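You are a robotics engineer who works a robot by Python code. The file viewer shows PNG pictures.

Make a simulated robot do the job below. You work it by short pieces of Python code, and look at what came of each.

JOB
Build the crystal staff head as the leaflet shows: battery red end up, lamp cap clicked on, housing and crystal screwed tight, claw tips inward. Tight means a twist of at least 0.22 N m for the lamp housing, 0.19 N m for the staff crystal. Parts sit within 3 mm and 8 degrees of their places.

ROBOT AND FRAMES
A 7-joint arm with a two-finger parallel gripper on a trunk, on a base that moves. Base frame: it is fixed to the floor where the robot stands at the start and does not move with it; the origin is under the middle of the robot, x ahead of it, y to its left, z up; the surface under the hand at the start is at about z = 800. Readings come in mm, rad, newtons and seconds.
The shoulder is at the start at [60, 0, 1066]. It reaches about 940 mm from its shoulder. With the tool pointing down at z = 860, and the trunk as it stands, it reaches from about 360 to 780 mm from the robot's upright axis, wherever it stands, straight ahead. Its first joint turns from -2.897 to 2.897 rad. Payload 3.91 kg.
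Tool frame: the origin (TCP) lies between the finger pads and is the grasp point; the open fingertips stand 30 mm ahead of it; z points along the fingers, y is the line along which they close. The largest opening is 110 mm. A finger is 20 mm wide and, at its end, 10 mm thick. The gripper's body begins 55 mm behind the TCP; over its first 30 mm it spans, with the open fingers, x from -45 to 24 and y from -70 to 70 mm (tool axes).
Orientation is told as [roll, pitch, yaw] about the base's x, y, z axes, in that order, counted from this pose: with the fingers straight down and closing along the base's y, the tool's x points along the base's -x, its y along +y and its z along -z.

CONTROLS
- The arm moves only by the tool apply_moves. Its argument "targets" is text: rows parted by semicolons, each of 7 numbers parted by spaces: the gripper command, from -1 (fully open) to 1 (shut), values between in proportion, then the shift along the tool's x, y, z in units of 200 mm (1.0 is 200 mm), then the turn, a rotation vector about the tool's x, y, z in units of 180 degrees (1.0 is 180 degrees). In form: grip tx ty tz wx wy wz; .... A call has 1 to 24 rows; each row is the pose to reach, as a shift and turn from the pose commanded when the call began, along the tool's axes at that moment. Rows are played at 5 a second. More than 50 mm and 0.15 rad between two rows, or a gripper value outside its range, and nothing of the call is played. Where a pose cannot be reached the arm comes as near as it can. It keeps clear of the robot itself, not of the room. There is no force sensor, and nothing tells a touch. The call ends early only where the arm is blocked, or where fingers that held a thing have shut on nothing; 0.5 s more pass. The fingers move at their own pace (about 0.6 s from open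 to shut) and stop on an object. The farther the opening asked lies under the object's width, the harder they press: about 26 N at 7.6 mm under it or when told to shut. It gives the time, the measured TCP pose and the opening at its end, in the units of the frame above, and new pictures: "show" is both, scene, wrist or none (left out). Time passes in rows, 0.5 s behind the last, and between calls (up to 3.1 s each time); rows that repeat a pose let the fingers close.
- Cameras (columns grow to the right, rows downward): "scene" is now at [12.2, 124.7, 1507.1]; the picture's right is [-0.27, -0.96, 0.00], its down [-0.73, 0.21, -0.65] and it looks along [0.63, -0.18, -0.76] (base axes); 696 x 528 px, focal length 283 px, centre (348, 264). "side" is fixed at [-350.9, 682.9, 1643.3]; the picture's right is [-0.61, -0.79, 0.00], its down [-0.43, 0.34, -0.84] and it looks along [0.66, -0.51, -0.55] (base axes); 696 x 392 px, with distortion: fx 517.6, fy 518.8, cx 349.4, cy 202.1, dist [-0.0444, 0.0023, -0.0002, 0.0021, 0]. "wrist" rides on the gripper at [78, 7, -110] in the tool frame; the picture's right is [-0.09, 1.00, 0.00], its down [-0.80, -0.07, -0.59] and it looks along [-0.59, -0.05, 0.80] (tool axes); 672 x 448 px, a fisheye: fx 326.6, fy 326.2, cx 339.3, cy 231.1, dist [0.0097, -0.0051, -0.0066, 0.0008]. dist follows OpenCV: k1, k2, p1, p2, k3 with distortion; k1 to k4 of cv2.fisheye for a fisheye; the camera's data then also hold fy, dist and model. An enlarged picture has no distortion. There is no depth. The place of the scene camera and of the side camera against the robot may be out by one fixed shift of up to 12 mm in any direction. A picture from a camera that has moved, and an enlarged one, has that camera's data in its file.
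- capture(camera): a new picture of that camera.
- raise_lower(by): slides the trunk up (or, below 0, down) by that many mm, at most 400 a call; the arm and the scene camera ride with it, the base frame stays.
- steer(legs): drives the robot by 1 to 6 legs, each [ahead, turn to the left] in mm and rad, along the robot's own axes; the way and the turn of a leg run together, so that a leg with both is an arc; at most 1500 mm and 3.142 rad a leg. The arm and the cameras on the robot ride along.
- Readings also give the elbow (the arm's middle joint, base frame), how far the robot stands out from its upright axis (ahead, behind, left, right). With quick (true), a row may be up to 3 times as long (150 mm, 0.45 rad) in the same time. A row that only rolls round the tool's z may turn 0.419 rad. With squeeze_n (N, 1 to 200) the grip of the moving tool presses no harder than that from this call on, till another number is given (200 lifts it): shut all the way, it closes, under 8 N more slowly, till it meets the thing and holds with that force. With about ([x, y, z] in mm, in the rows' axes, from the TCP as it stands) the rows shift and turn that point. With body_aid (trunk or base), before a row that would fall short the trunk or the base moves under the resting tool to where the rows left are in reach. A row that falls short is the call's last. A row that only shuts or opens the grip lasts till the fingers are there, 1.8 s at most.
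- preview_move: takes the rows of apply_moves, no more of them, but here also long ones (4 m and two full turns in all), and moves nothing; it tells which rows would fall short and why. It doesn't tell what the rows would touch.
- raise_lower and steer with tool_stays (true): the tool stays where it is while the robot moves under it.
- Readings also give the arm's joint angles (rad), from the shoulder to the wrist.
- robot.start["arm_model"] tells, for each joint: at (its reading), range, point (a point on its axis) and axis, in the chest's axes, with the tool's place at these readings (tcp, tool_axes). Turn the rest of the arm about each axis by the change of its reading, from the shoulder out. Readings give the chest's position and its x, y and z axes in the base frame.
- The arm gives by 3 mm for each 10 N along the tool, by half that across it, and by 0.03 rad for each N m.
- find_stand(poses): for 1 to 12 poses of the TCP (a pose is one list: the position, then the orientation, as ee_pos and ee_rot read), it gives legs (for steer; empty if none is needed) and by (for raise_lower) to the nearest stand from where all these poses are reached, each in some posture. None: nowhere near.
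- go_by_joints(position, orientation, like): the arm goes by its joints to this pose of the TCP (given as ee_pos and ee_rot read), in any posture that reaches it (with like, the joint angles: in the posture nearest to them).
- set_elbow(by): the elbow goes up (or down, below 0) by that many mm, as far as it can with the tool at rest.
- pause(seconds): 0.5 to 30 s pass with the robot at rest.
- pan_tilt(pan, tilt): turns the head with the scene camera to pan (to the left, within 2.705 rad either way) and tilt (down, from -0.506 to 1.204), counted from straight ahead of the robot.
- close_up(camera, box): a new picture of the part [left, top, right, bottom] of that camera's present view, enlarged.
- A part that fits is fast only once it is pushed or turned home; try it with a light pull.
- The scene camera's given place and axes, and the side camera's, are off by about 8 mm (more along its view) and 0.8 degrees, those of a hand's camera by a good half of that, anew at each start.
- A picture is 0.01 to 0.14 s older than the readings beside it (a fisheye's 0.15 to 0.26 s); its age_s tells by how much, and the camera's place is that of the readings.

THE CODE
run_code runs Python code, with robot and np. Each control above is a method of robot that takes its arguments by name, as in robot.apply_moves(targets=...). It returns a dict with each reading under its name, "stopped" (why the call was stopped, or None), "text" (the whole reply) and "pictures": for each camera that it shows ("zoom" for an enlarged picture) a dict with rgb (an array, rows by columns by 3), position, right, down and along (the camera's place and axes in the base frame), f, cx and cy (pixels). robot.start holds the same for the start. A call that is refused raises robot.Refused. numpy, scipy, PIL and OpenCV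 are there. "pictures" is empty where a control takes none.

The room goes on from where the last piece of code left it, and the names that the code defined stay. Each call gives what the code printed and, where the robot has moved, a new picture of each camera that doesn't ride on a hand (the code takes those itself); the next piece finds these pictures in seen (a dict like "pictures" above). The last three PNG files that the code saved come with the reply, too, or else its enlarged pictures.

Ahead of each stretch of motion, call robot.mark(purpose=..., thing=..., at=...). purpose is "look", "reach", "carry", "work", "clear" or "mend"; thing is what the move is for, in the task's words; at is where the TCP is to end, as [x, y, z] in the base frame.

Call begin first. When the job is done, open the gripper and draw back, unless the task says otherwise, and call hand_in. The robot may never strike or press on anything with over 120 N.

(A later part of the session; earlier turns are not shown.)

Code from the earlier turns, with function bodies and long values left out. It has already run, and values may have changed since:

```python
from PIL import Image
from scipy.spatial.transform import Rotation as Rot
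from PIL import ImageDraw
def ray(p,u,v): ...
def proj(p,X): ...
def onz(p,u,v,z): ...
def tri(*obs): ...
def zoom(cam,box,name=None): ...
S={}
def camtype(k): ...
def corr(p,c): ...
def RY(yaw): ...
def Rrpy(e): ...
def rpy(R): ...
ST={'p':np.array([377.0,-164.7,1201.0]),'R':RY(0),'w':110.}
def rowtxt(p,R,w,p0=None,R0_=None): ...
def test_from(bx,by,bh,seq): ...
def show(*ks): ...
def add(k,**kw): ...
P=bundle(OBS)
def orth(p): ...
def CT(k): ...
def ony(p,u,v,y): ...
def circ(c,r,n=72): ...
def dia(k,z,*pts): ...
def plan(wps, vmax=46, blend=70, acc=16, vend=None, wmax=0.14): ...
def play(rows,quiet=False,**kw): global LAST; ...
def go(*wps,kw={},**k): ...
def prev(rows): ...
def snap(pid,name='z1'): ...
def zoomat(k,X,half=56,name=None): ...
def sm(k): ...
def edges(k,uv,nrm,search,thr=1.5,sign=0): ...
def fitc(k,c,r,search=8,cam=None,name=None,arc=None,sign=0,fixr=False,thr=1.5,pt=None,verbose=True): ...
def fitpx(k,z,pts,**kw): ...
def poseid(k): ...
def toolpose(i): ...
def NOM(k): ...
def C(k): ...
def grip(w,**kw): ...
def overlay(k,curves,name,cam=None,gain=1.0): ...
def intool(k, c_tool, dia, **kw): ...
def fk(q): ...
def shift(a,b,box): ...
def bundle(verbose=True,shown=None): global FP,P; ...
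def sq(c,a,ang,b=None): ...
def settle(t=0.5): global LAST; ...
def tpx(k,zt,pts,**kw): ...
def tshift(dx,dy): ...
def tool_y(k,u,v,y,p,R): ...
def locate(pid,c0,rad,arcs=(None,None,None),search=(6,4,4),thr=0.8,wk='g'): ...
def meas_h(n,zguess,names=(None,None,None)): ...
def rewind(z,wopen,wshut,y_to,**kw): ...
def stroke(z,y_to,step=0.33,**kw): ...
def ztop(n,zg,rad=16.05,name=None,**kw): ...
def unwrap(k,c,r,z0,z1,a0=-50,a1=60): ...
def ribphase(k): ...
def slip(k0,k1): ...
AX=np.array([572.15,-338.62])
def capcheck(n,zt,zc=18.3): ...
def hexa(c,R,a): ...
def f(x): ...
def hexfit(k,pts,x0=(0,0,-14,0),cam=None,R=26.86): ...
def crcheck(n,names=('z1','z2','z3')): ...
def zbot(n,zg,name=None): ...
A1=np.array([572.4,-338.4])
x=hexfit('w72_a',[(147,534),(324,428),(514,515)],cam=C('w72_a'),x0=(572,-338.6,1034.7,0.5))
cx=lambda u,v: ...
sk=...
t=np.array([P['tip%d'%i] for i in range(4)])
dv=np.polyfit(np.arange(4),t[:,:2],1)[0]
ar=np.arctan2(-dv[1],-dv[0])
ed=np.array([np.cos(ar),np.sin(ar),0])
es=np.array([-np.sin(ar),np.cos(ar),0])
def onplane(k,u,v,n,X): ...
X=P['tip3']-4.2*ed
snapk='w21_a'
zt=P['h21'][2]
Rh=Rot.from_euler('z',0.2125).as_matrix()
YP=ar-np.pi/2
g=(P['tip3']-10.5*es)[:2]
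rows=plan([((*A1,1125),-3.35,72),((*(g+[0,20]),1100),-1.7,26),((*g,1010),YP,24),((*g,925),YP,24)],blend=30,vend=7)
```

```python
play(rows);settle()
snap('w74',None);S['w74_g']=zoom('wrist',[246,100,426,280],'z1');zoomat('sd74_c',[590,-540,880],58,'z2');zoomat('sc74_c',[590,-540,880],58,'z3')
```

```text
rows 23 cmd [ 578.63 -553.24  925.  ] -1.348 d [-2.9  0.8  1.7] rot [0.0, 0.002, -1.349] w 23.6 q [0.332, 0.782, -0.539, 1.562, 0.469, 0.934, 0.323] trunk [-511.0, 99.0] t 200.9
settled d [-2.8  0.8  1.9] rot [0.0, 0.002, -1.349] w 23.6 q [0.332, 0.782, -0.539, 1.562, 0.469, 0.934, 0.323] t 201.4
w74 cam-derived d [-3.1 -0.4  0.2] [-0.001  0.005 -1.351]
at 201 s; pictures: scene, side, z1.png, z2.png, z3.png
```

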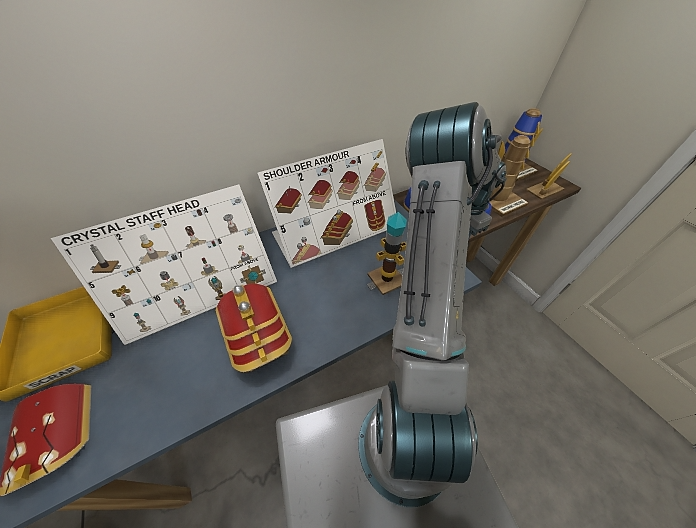

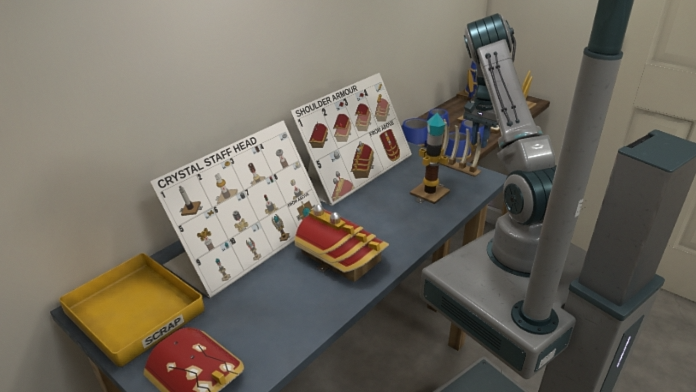

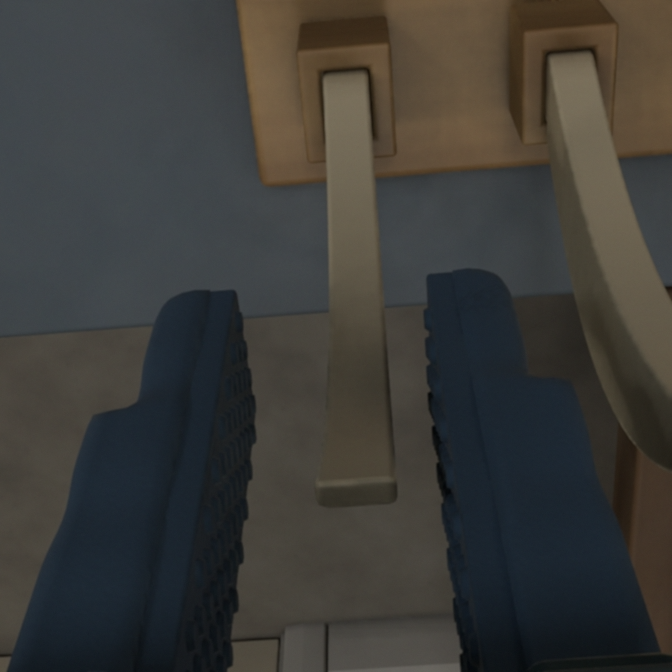

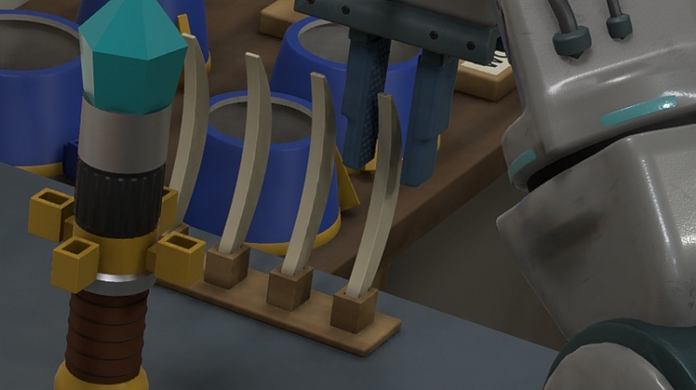

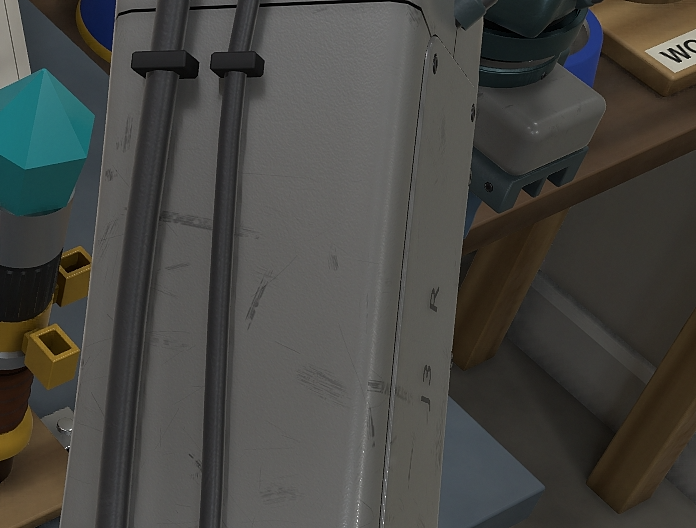

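```python
zt=toolpose('w74')[0][2];k='w74_g'
tp=onz(CT(k),357,494,zt-944.1);print('tip',tp,onz(CT(k),317,494,zt-944.1),onz(CT(k),397,491,zt-944.1))
print('foot front',onz(CT(k),323,73,zt-826),onz(CT(k),367,70,zt-826),'sock outer',[onz(CT(k),u,v,zt-826).round(1) for u,v in [(298,53),(388,46),(396,155),(308,163)]])
g=tshift(0,2.0)
play([np.r_[*g,z,YP,w] for z,w in ((918,20),(912,16),(910,14))])
S['w75_g']=zoom('wrist',[246,100,426,280],'z1')
grip(0,squeeze_n=20)
snap('w76',None);S['w76_g']=zoom('wrist',[246,100,426,280],'z2');zoomat('sd76_c',[590,-540,880],58,'z3')
```

```text
tip [  9.944   2.876 -18.039] [ 10.292  -0.974 -18.039] [  9.956   6.749 -18.039]
foot front [ 16.28   -1.125 100.061] [ 16.12    6.717 100.061] sock outer [array([ 20.1,  -5.2, 100.1]), array([ 19.9,  10.7, 100.1]), array([  0.3,  10.9, 100.1]), array([  0.2,  -5.5, 100.1])]
rows 3 cmd [ 580.58 -552.8   910.  ] -1.348 d [-0.4 -0.5  1.1] rot [0.0, 0.003, -1.352] w 13.6 q [0.339, 0.81, -0.527, 1.555, 0.482, 0.911, 0.323] trunk [-511.0, 99.0] t 202.6
rows 1 cmd [ 580.58 -552.8   910.  ] -1.348 d [-0.9 -0.4  1.1] rot [-0.002, 0.003, -1.352] w 7.7 q [0.339, 0.81, -0.527, 1.557, 0.48, 0.911, 0.323] trunk [-511.0, 99.0] t 203.2
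w76 cam-derived d [-2.4 -1.2  0.4] [-0.003  0.003 -1.35 ]
at 203 s; pictures: scene, side, z1.png, z2.png, z3.png
```

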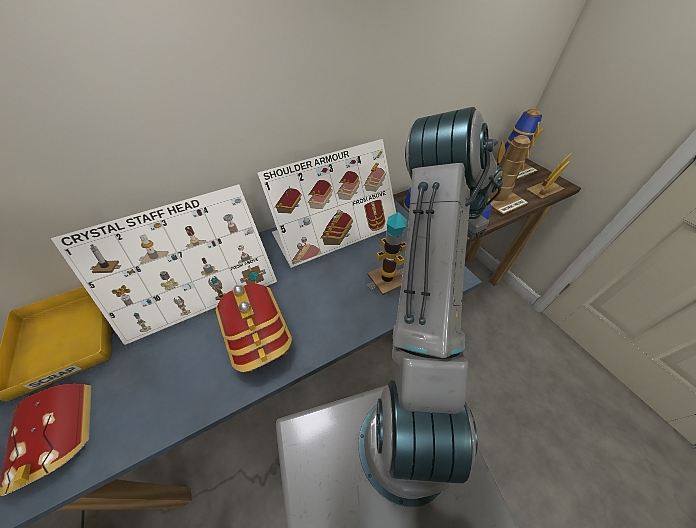

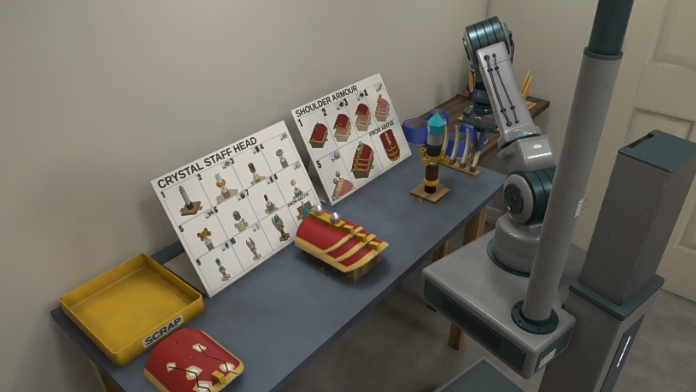

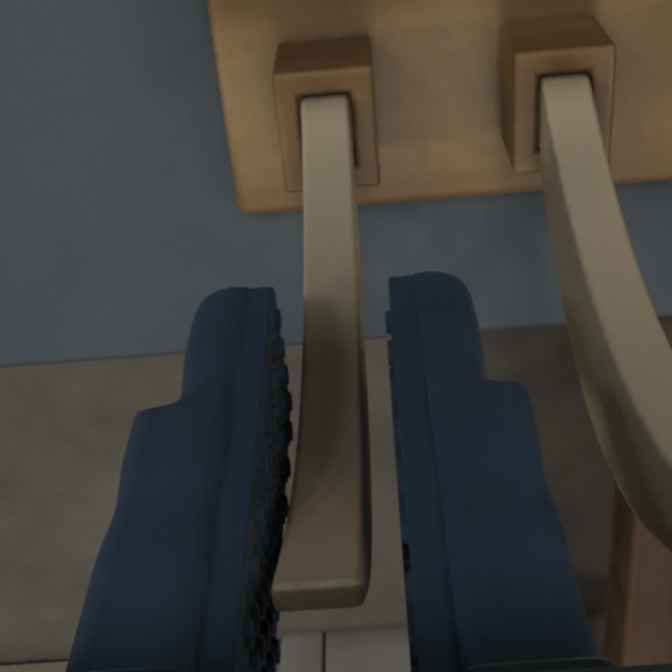

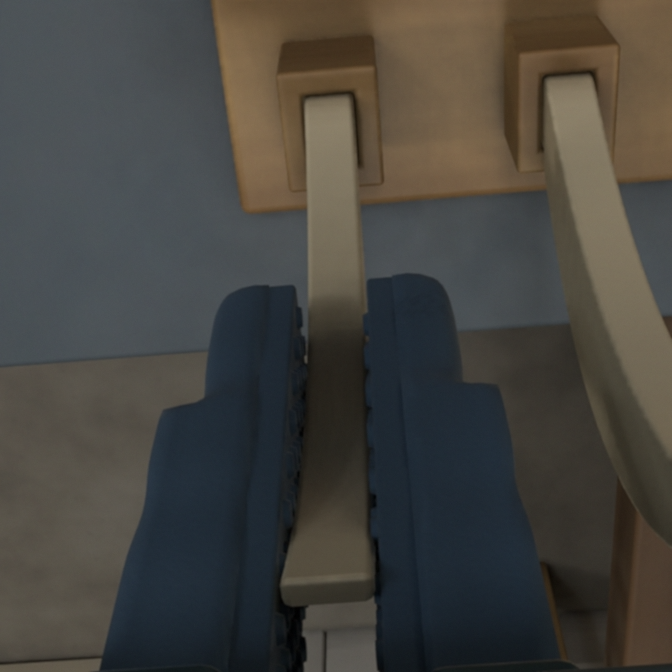

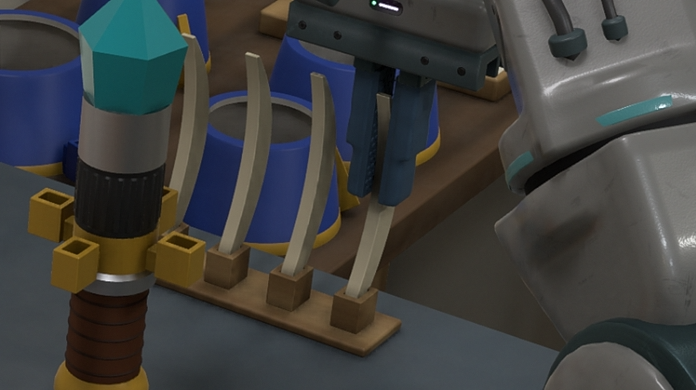

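```python
ZP=toolpose('w76')[0][2];k='w76_g'
print('pick z',ZP,'sock outer',[onz(CT(k),u,v,ZP-826).round(1) for u,v in [(278,74),(376,67),(384,184),(290,192)]])
robot.mark(purpose='carry',thing='claw',at=[562,-293,1022.5])
play([np.r_[*g,z,YP,0] for z in (914,921,931,942,949,952)])
snap('w77',None);S['w77_g']=zoom('wrist',[246,100,426,280],'z1');S['w77_t']=zoom('wrist',[280,80,392,192],'z2');zoomat('sd77_c',[590,-540,880],58,'z3')
```

```text
pick z 910.7389177531506 sock outer [array([21.1, -7.9, 84.7]), array([20.8,  8.2, 84.7]), array([ 0.9,  8.2, 84.7]), array([ 0.9, -8.3, 84.7])]
rows 6 cmd [ 580.58 -552.8   952.  ] -1.348 d [-0.8 -0.7  1.4] rot [-0.002, 0.003, -1.352] w 7.7 q [0.321, 0.749, -0.553, 1.536, 0.443, 0.988, 0.349] trunk [-511.0, 99.0] t 205.0
w77 cam-derived d [-0.3 -0.5  1.4] [-0.001  0.004 -1.349]
at 205 s; pictures: scene, side, z1.png, z2.png, z3.png
```

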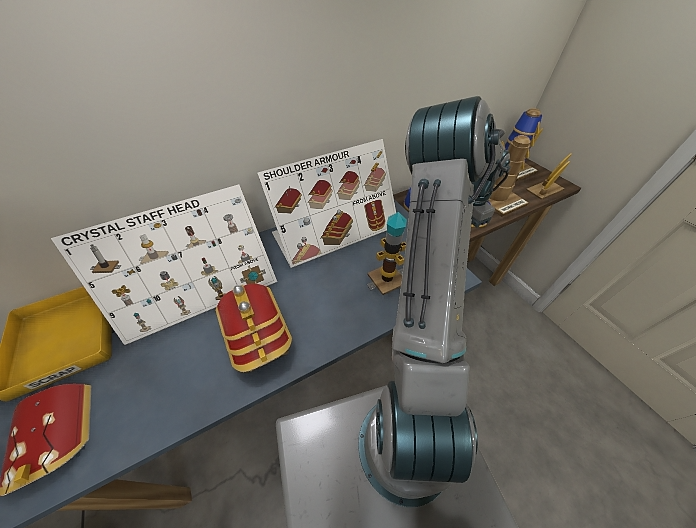

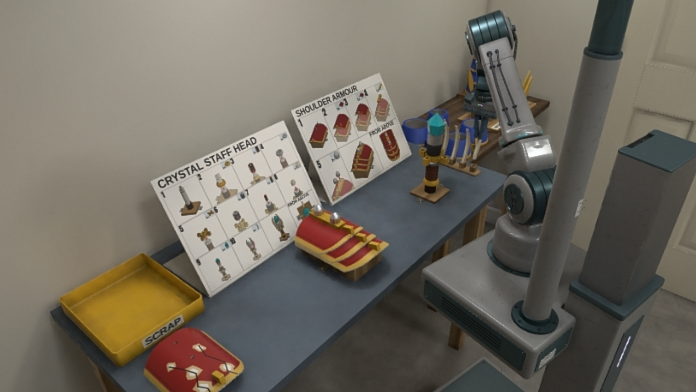

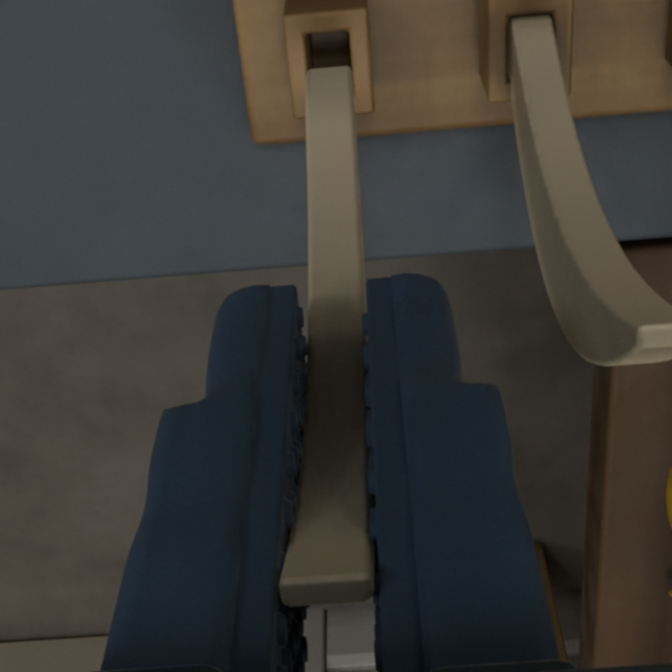

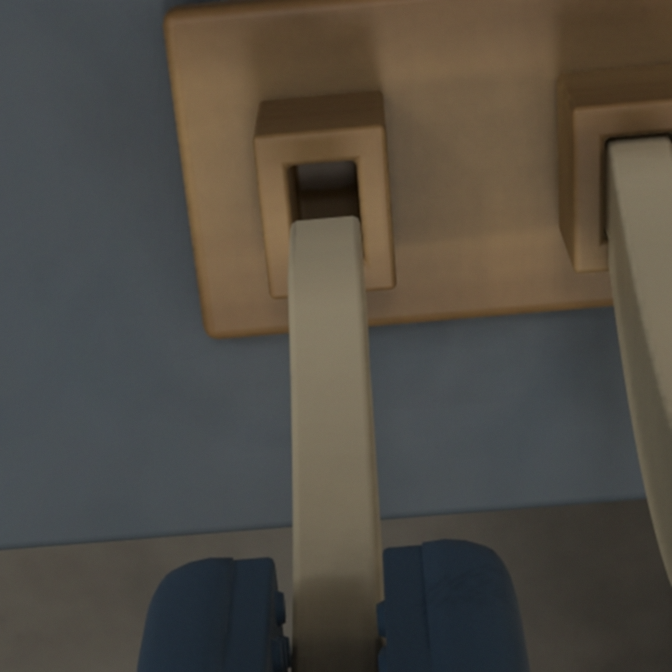

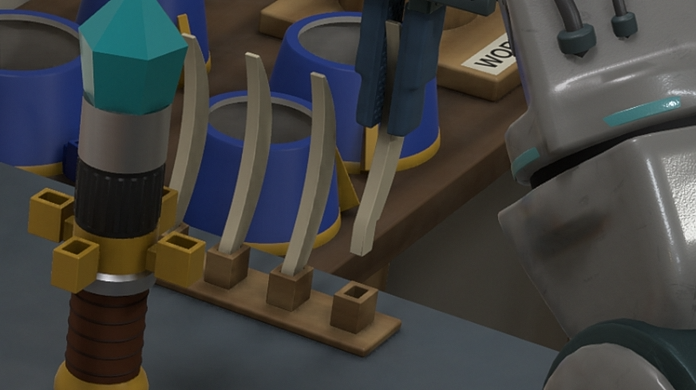

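```python
print([onz(CT('w77_t'),u,v,100.7).round(2) for u,v in [(290,221),(360,216)]])
print(tri((C('w77_t'),325,218.5),(C('sd77_c'),357.5,254)),toolpose('w77')[0])
AS=0.218
def sock(a): return AX+37*np.array([np.cos(AS+a),np.sin(AS+a)])
YD=AS+np.pi/2;TG=np.array([10.9,0.05,0])
A1=sock(np.pi/2)-(RY(YD)@TG)[:2];print(A1)
rows=plan([((555,-520,1030),-0.85,0),((485,-365,1075),0.35,0),((520,-275,1075),1.2,0),((*(A1+[-1,5]),1065),1.72,0),((*A1,1046),YD,0)],blend=40,vend=14,acc=24,wmax=0.149);prev(rows);print(rows.round(2)); print(np.linalg.norm(rows[:,:2]-AX,axis=1).round())
```

```text
[array([ 16.99,  -3.99, 100.7 ]), array([ 16.85,   4.04, 100.7 ])]
(array([ 575.869, -537.431,  850.836]), [0.45, 0.45]) [ 580.042 -553.386  953.413]
[ 561.839 -291.843]
23 every row is in reach
[[ 576.65 -547.75  964.     -1.27    0.  ]
 [ 569.1  -538.08  987.     -1.12    0.  ]
 [ 561.47 -527.62 1008.53   -0.98    0.  ]
 [ 553.51 -514.15 1024.39   -0.83    0.  ]
 [ 545.24 -497.97 1035.17   -0.68    0.  ]
 [ 536.73 -479.55 1041.74   -0.54    0.  ]
 [ 528.16 -460.57 1047.25   -0.39    0.  ]
 [ 519.59 -441.59 1052.76   -0.24    0.  ]
 [ 511.02 -422.61 1058.27   -0.1     0.  ]
 [ 502.45 -403.63 1063.78    0.05    0.  ]
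 [ 495.5  -385.03 1068.68    0.2     0.  ]
 [ 492.72 -367.4  1072.01    0.34    0.  ]
 [ 493.45 -350.6  1074.02    0.49    0.  ]
 [ 497.12 -334.48 1074.91    0.64    0.  ]
 [ 502.94 -318.87 1075.      0.79    0.  ]
 [ 509.14 -303.83 1074.92    0.93    0.  ]
 [ 516.2  -291.73 1074.41    1.08    0.  ]
 [ 524.39 -283.54 1073.3     1.23    0.  ]
 [ 533.98 -280.16 1071.48    1.37    0.  ]
 [ 545.13 -282.33 1068.7     1.52    0.  ]
 [ 555.22 -285.74 1064.29    1.65    0.  ]
 [ 560.98 -288.75 1057.52    1.74    0.  ]
 [ 561.84 -291.84 1046.      1.79    0.  ]]
[209. 199. 189. 177. 162. 145. 130. 116. 104.  95.  90.  84.  80.  75.  72.  72.  73.  73.  70.  62.  56.  51.  48.]
at 205 s; pictures: scene, side
```

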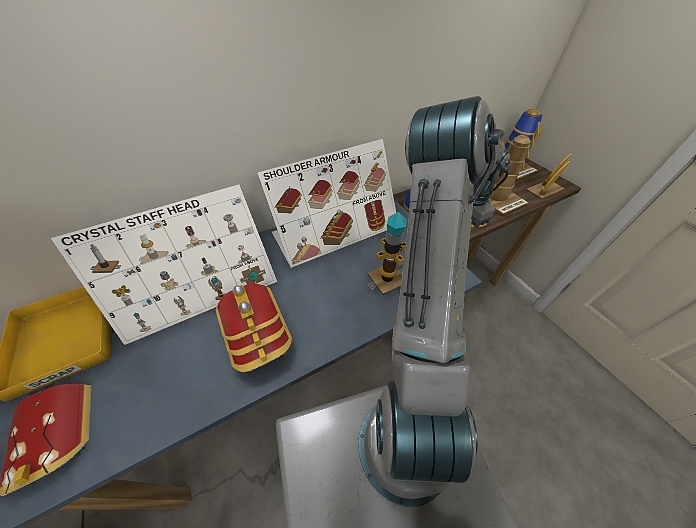

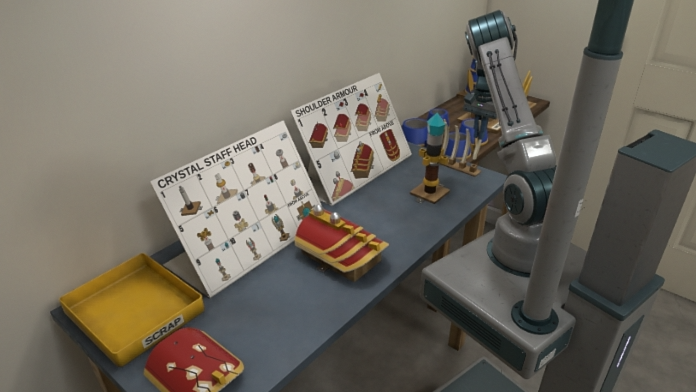

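```python
play(rows);settle()
snap('w78',None);S['w78_a']=zoom('wrist',[226,20,446,240],'z1');zoomat('sd78_s',[571,-339,960],58,'z2');zoomat('sc78_s',[571,-339,960],58,'z3')
```

```text
rows 23 cmd [ 561.84 -291.84 1046.  ] 1.789 d [-1.7 -2.   0.2] rot [-0.004, 0.002, 1.787] w 7.7 q [0.195, 0.244, -0.044, 1.955, 0.014, 0.939, -2.03] trunk [-511.0, 99.0] t 210.1
settled d [-1.5 -2.3  0.5] rot [-0.001, 0.001, 1.787] w 7.7 q [0.195, 0.244, -0.044, 1.955, 0.014, 0.941, -2.032] t 210.6
w78 cam-derived d [-1.8 -2.6  0.2] [-0.003  0.001  1.788]
at 211 s; pictures: scene, side, z1.png, z2.png, z3.png
```

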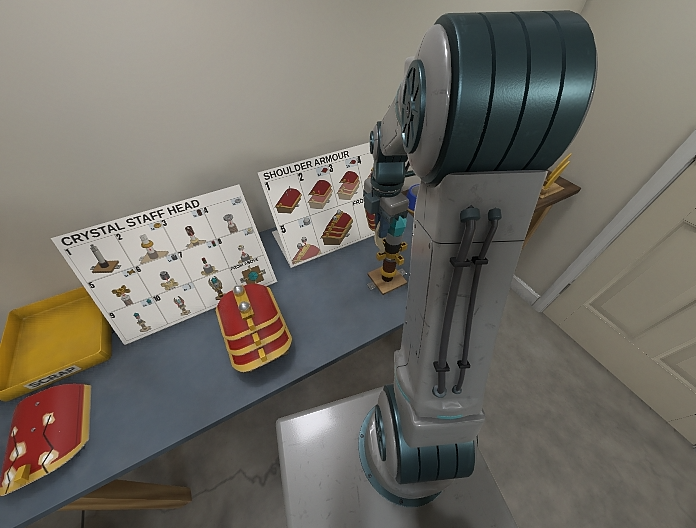

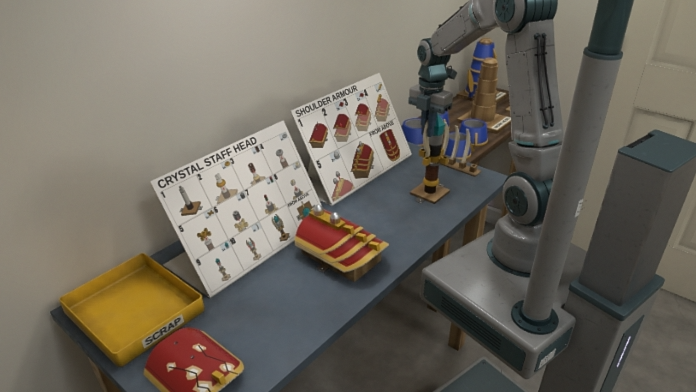

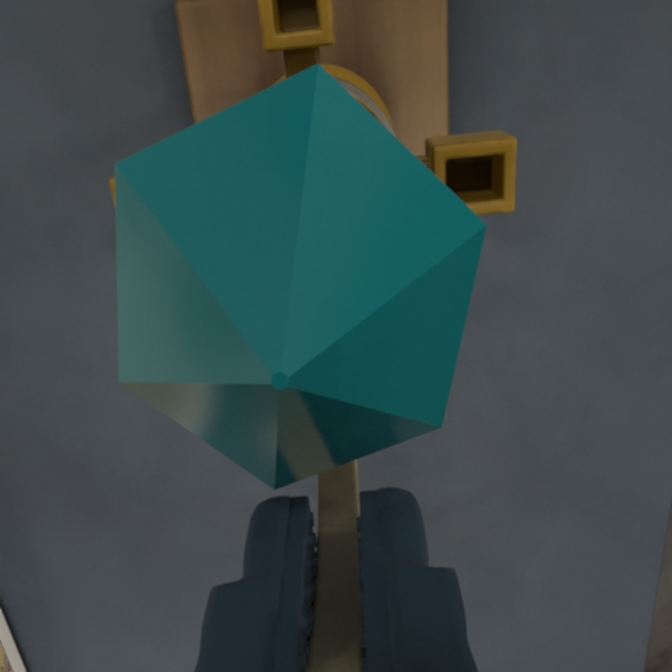

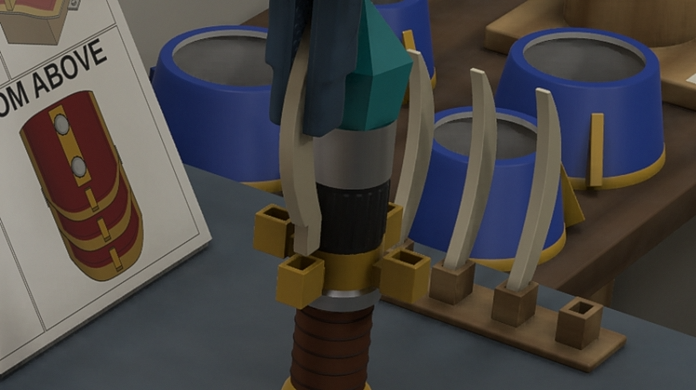

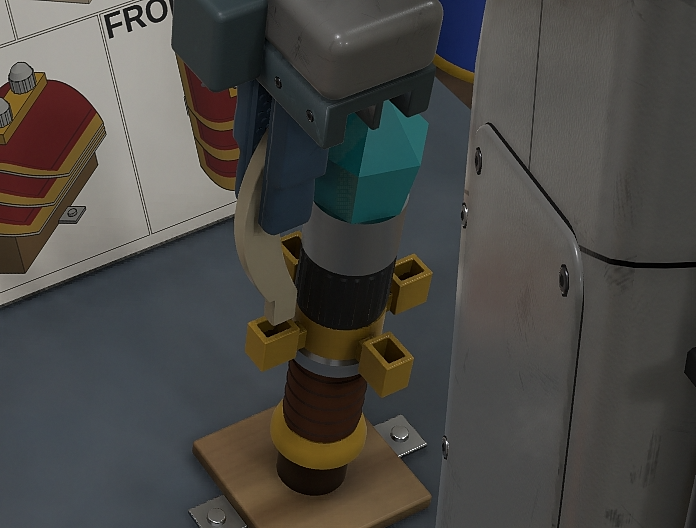

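```python
def big(k,curves,name,ctr,half=45,sc=8,gain=1.4,cam=None):
    cam=C(k) if cam is None else cam
    u,v=proj(cam,ctr)[0].round().astype(int);box=(u-half,v-half,u+half,v+half)
    im=Image.fromarray(np.clip(S[k]['rgb']*gain,0,255).astype(np.uint8)).crop(box).resize((2*half*sc,2*half*sc),Image.BICUBIC);d=ImageDraw.Draw(im)
    for i,c in enumerate(curves):
        uv=(proj(cam,c)-box[:2])*sc;d.line([tuple(q) for q in uv],fill=['red','lime','cyan','magenta'][i%4])
    if name: im.save(name+'.png')
    return im
x=hexfit('w78_a',[(318,63),(486,227),(441,427),(274,489),(119,381),(115,163)],x0=(46,-2,11,0.3))
p,R=toolpose('w78');hw=p+R@x[:3];print('hex world by readings',hw)
pc=p+np.r_[AX-hw[:2],1034.7-hw[2]];print('hand',pc,pc-ST['p'])
cam=dict(C('w78_a'));cam['position']=cam['position']+pc-p
print('sC',onz(cam,474.5,178,937.6),sock(np.pi))
def tang(pc,R,c,zb=102): 
    b=np.array([[6,4,0],[6,-4,0],[-6,-4,0],[-6,4,0],[6,4,0]])+[c[0],c[1],zb];return pc+b@R.T
T=tang(pc,R,TG);sD=np.r_[sock(np.pi/2),937.6];print('tang',T[:4].mean(0),'sock',sD)
M=[T,sq(sD,9.3,AS,13.2),sq(sD,15.3,AS,19.2)]
big('sd78_s',M,'z1',sD);big('sc78_s',M,'z2',sD)
```

```text
w78_a [46.596 -1.859 10.027  0.233] [ 0.5  1.   0.3 -1.4 -0.2  0.1 -0.3  0.3 -0.5 -0.2  0.   0.2]
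hex world by readings [ 572.004 -339.374 1036.35 ]
hand [ 560.294 -293.51  1044.682] [-1.545 -1.667 -1.318]
sC [ 536.259 -347.435  937.6  ] [ 536.026 -346.622]
tang [ 562.82  -304.206  942.692] sock [ 564.148 -302.496  937.6  ]
at 211 s; pictures: z1.png, z2.png
```

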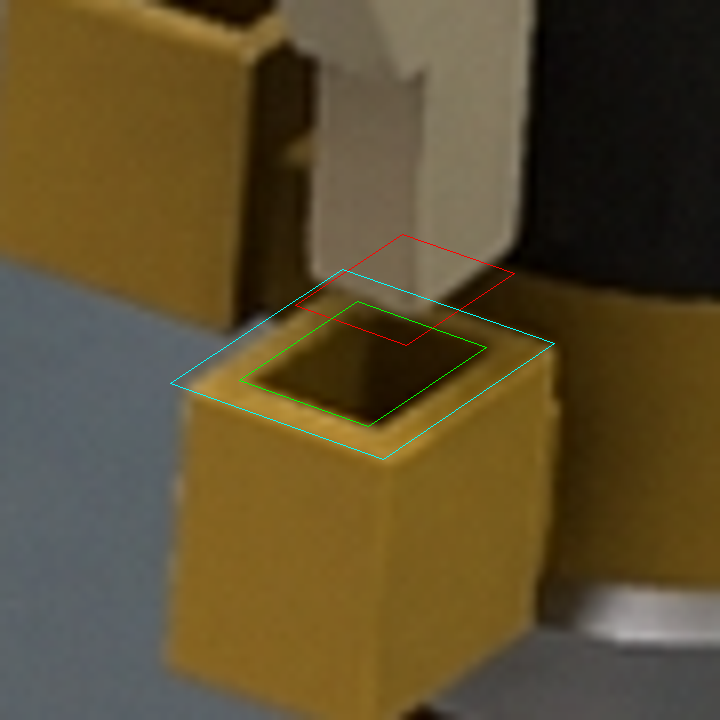

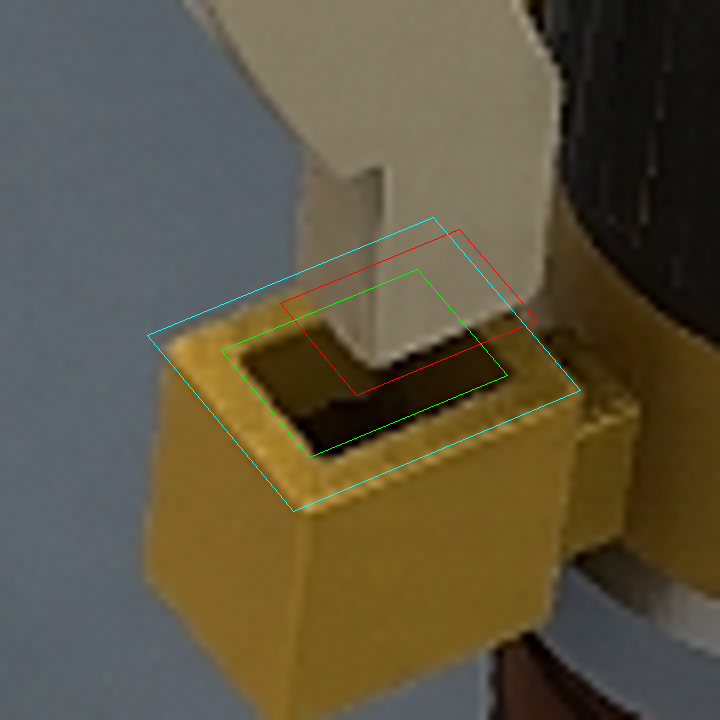

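```python
A1=ST['p'][:2]+[1.0,1.3]
play([np.r_[*A1,z,YD,0] for z in (1043,1041)]);settle()
snap('w79',None);S['w79_a']=zoom('wrist',[226,20,446,240],'z3');zoomat('sd79_s',[571,-339,960],58);zoomat('sc79_s',[571,-339,960],58)
p,R=toolpose('w79');T=tang(p,R,TG,101.8);print(T[:4].mean(0))
M=[T,sq(sD,9.3,AS,13.2)]
big('sd79_s',M,'z1',sD);big('sc79_s',M,'z2',sD)
```

```text
rows 2 cmd [ 562.84 -290.54 1041.  ] 1.789 d [-1.9 -0.4 -0.8] rot [-0.001, 0.001, 1.787] w 7.7 q [0.192, 0.253, -0.042, 1.96, 0.014, 0.927, -2.026] trunk [-511.0, 99.0] t 211.2
settled d [-1.8 -0.4 -0.6] rot [-0.001, 0.001, 1.787] w 7.7 q [0.192, 0.253, -0.042, 1.96, 0.014, 0.927, -2.026] t 211.7
w79 cam-derived d [-2.   0.5 -0.6] [-0.002  0.003  1.788]
[ 563.401 -301.286  938.623]
at 212 s; pictures: scene, side, z3.png, z1.png, z2.png
```

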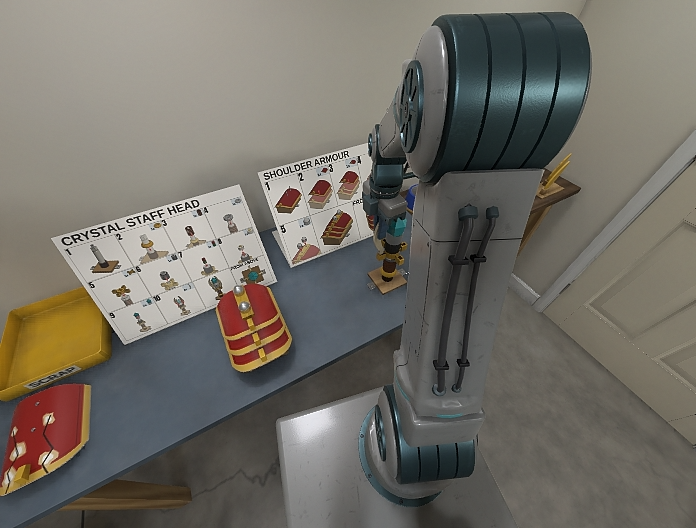

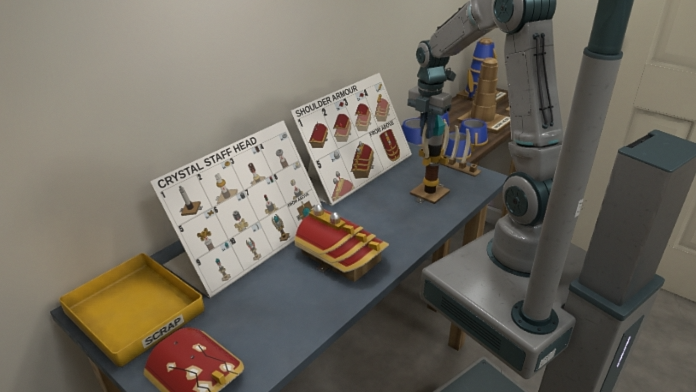

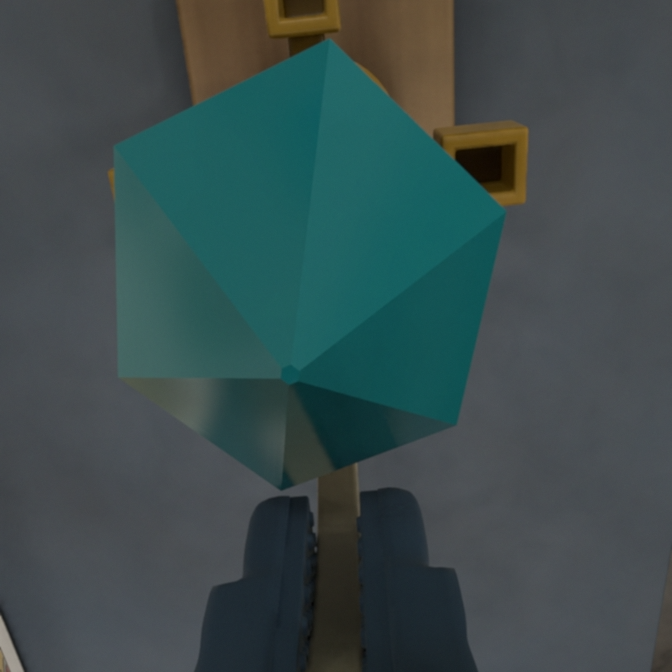

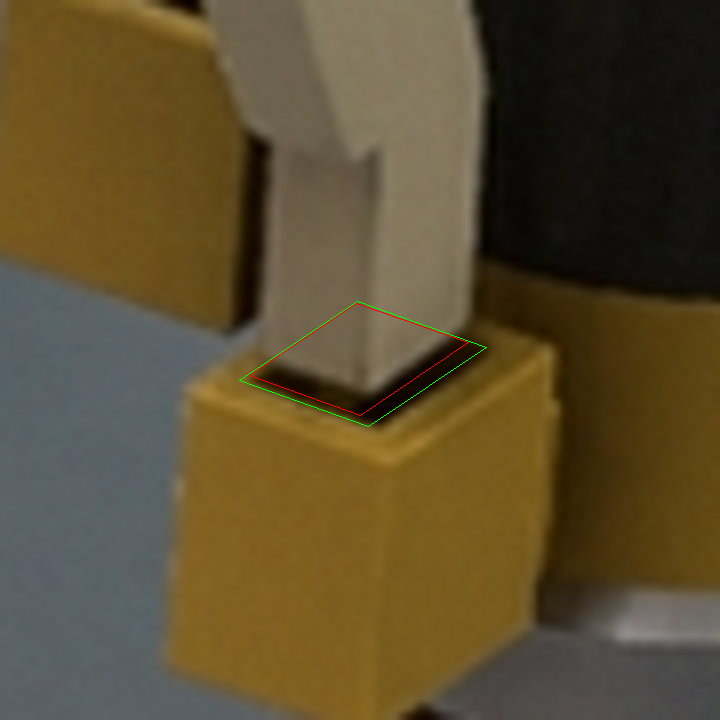

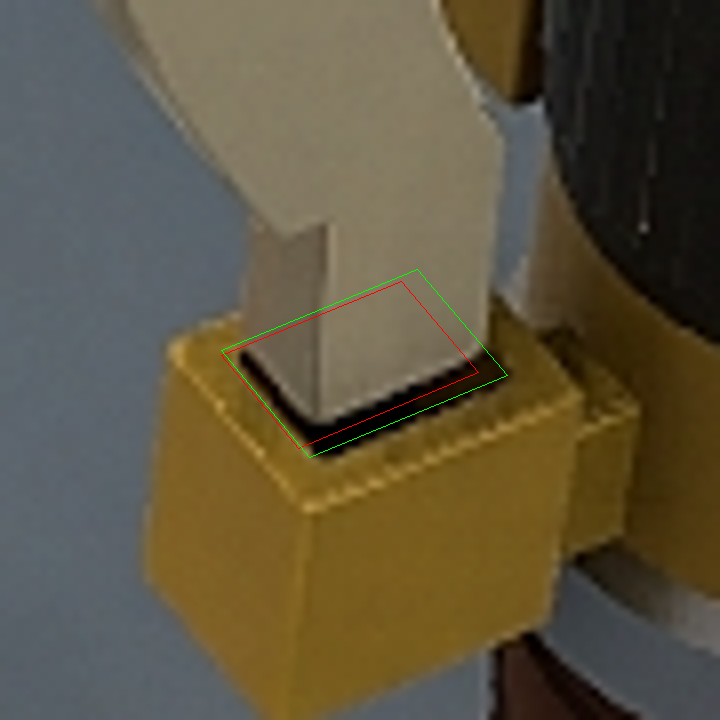

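```python
x=hexfit('w79_a',[(329,38),(505,212),(457,425),(282,490),(118,377),(114,145)],x0=(48,-1,5,0.23))
print('offset in tool', x[0]-37-TG[0], x[1]-TG[1], 'tilt part',(R.T@[0,0,-98])[:2])
sCt=onz(CT('w79_a'),484.5,170.5,p[2]-937.6);print('C in tool',sCt)
A1=tshift(0.5,-0.7)
play([np.r_[*A1,z,YD,0] for z in (1040,1038,1036,1034)])
snap('w80',None);zoomat('sd80_s',[571,-339,960],58);zoomat('sc80_s',[571,-339,960],58)
big('sd80_s',[],'z1',sD);big('sc80_s',[],'z2',sD)
```

```text
w79_a [48.789 -0.242  4.852  0.23 ] [ 0.4  0.4  1.2 -1.  -0.7 -0.5 -1.1  0.3  0.2 -0.1 -0.2  0.8]
offset in tool 0.8891811289671292 -0.2916177412252173 tilt part [-0.18   0.148]
C in tool [ 49.208  36.925 102.803]
rows 4 cmd [ 563.63 -290.88 1034.  ] 1.789 d [-1.7  0.4  0.9] rot [0.001, 0.001, 1.786] w 7.7 q [0.192, 0.264, -0.042, 1.963, 0.012, 0.915, -2.025] trunk [-511.0, 99.0] t 212.9
w80 cam-derived d [-1.6 -1.3  0.9] [0.002 0.001 1.786]
at 213 s; pictures: scene, side, z1.png, z2.png
```

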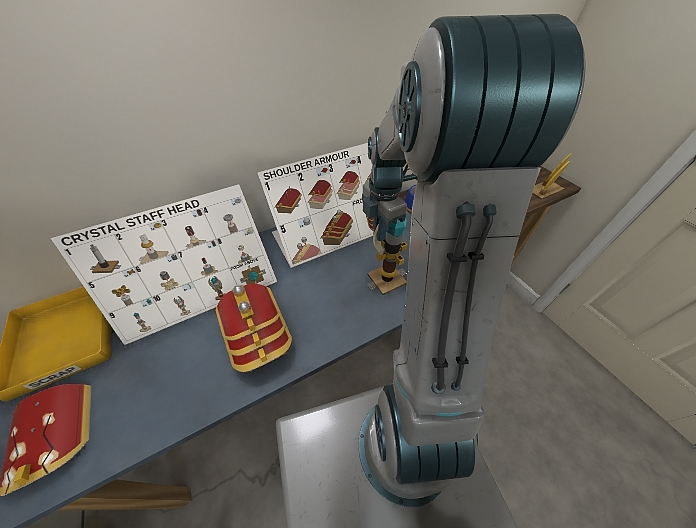

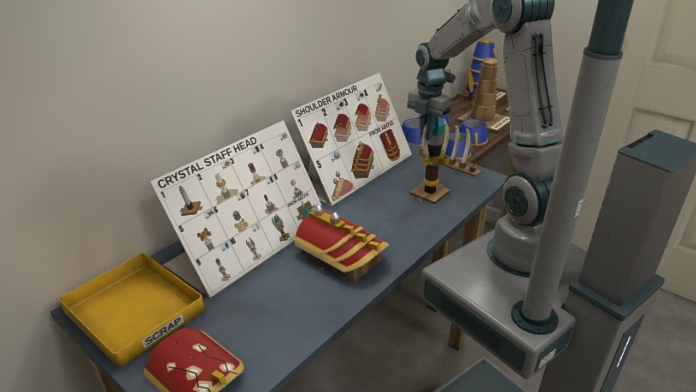

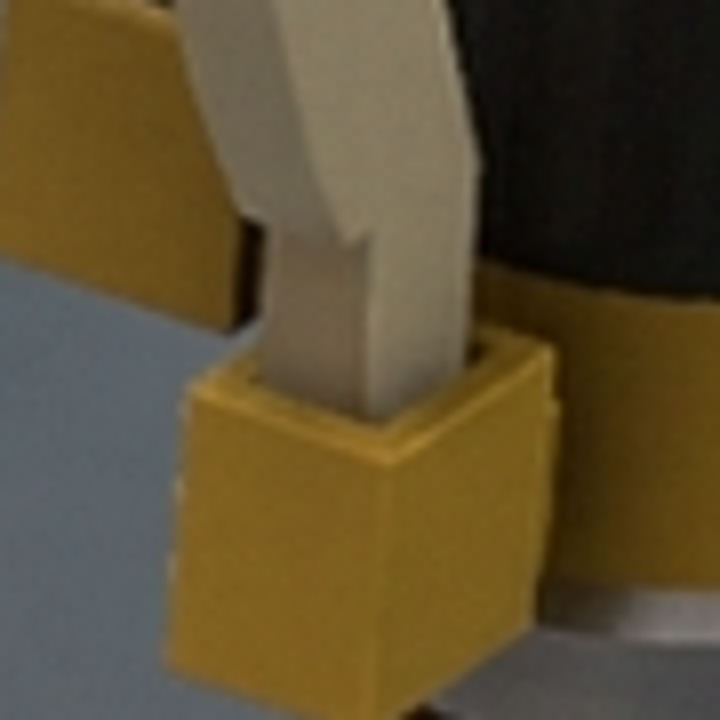

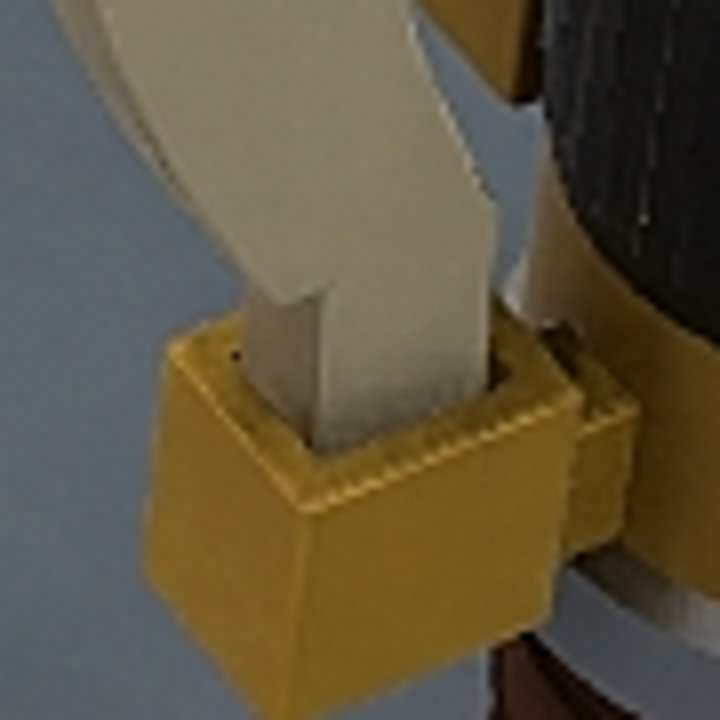

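```python
robot.mark(purpose='work',thing='claw',at=[*A1,1022])
A1=tshift(0.3,0)
play([np.r_[*A1,z,YD,0] for z in (1031,1027,1023.5,1020.5,1018)]);settle()
snap('w81',None);S['w81_a']=zoom('wrist',[226,60,446,280],'z3');zoomat('sd81_s',[571,-339,960],58);zoomat('sc81_s',[571,-339,960],58)
big('sd81_s',[],'z1',sD);big('sc81_s',[],'z2',sD)
```

```text
rows 5 cmd [ 563.7  -291.17 1018.  ] 1.789 d [-1.1 -0.6  3.2] rot [0.003, 0.004, 1.785] w 7.7 q [0.188, 0.286, -0.042, 1.974, 0.007, 0.883, -2.018] trunk [-511.0, 99.0] t 214.1
settled d [-1.  -0.5  3.2] rot [0.005, 0.004, 1.785] w 7.7 q [0.188, 0.286, -0.042, 1.974, 0.005, 0.883, -2.016] t 214.6
w81 cam-derived d [-1.7  0.6  4. ] [0.003 0.006 1.786]
at 215 s; pictures: scene, side, z3.png, z1.png, z2.png
```

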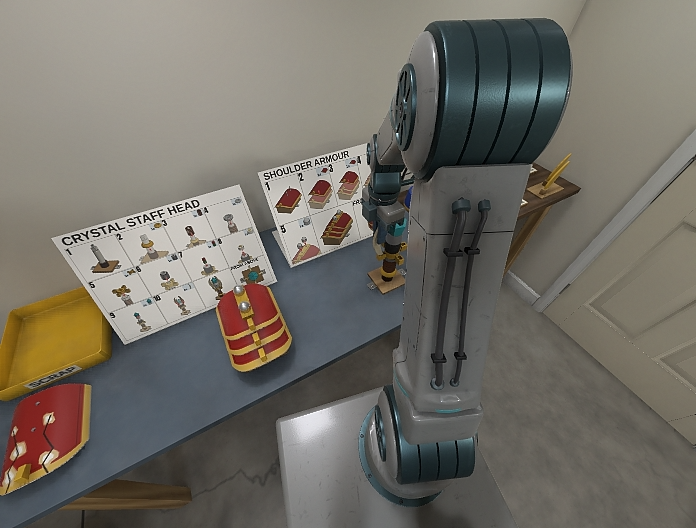

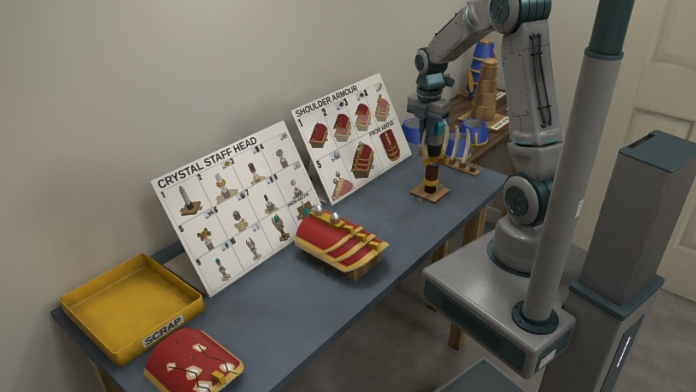

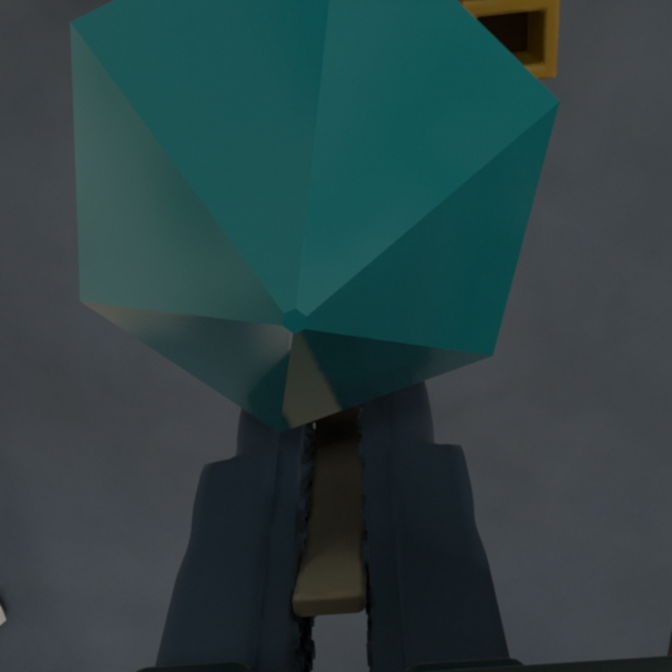

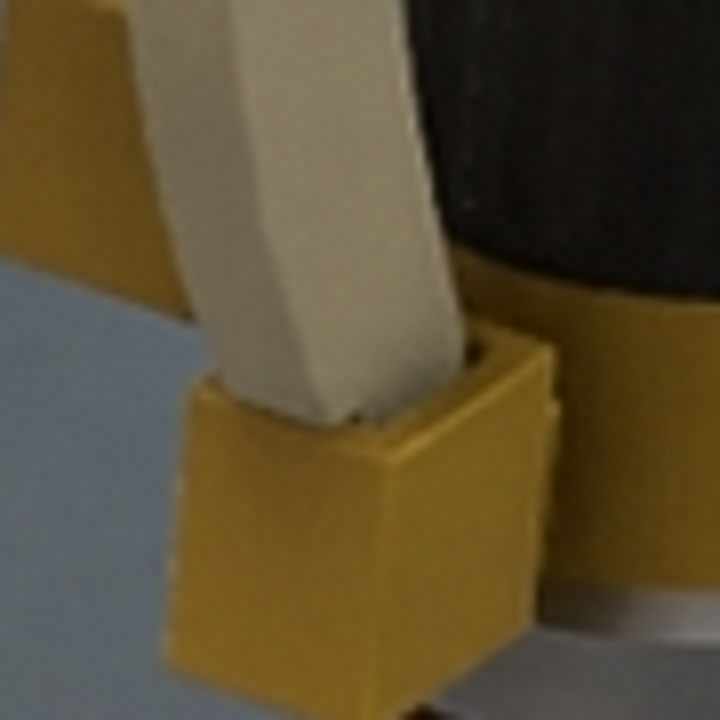

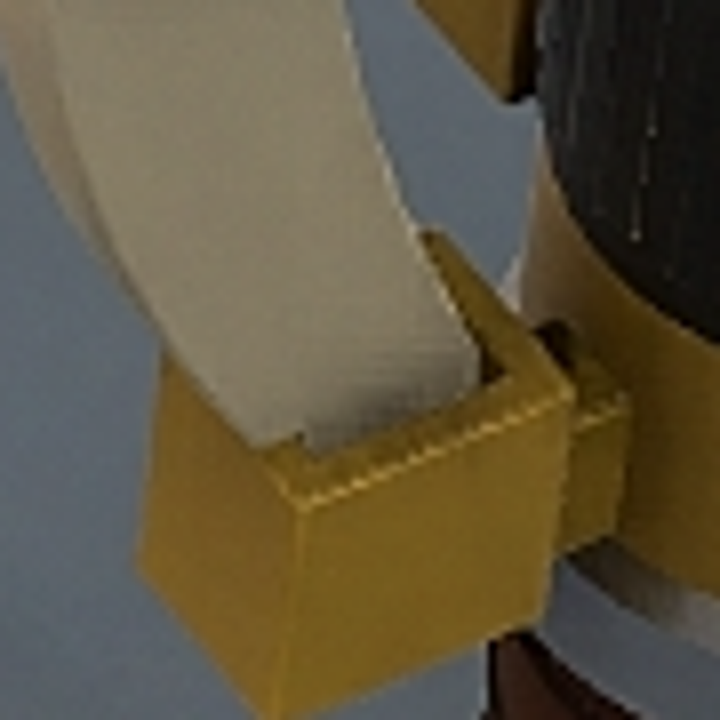

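```python
robot.mark(purpose='clear',thing='claw',at=[*A1,1125])
play([np.r_[*A1,1021,YD,22]])
YQ=ar+np.pi/2
g=(P['tip0']-10.5*es)[:2]+[0.6,0.3]
robot.mark(purpose='reach',thing='claw',at=[*g,911])
rows=plan([((*A1,1135),YD,22),((*g,1115),YQ,24),((*g,916),YQ,22)],blend=35,vend=6);prev(rows);print(rows[:6].round())
play(rows);settle()
snap('w82',None);S['w82_g']=zoom('wrist',[246,100,426,280],'z1');zoomat('sd82_s',[571,-339,1000],58,'z2');zoomat('sc82_s',[571,-339,1000],58,'z3')
```

```text
rows 1 cmd [ 563.7  -291.17 1021.  ] 1.789 d [ 0.1  0.4 -0.5] rot [0.002, -0.002, 1.787] w 21.7 q [0.195, 0.29, -0.038, 1.976, 0.016, 0.88, -2.028] trunk [-511.0, 99.0] t 215.3
17 every row is in reach
[[ 564. -291. 1036.    2.   22.]
 [ 564. -291. 1067.    2.   22.]
 [ 564. -292. 1111.    2.   22.]
 [ 580. -321. 1132.    2.   22.]
 [ 602. -359. 1129.    2.   23.]
 [ 623. -397. 1126.    2.   23.]]
rows 17 cmd [ 695.58 -526.47  916.  ] 1.793 d [-1.4 -1.2  1.1] rot [0.004, 0.003, 1.795] w 21.7 q [0.475, 0.932, -0.124, 1.164, 0.11, 1.052, -2.398] trunk [-511.0, 99.0] t 219.0
settled d [-1.5 -1.3  1.4] rot [0.002, 0.003, 1.795] w 21.7 q [0.475, 0.93, -0.124, 1.164, 0.11, 1.052, -2.398] t 219.5
w82 cam-derived d [-0.7 -0.2  1.1] [0.004 0.003 1.796]
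at 220 s; pictures: scene, side, z1.png, z2.png, z3.png
```

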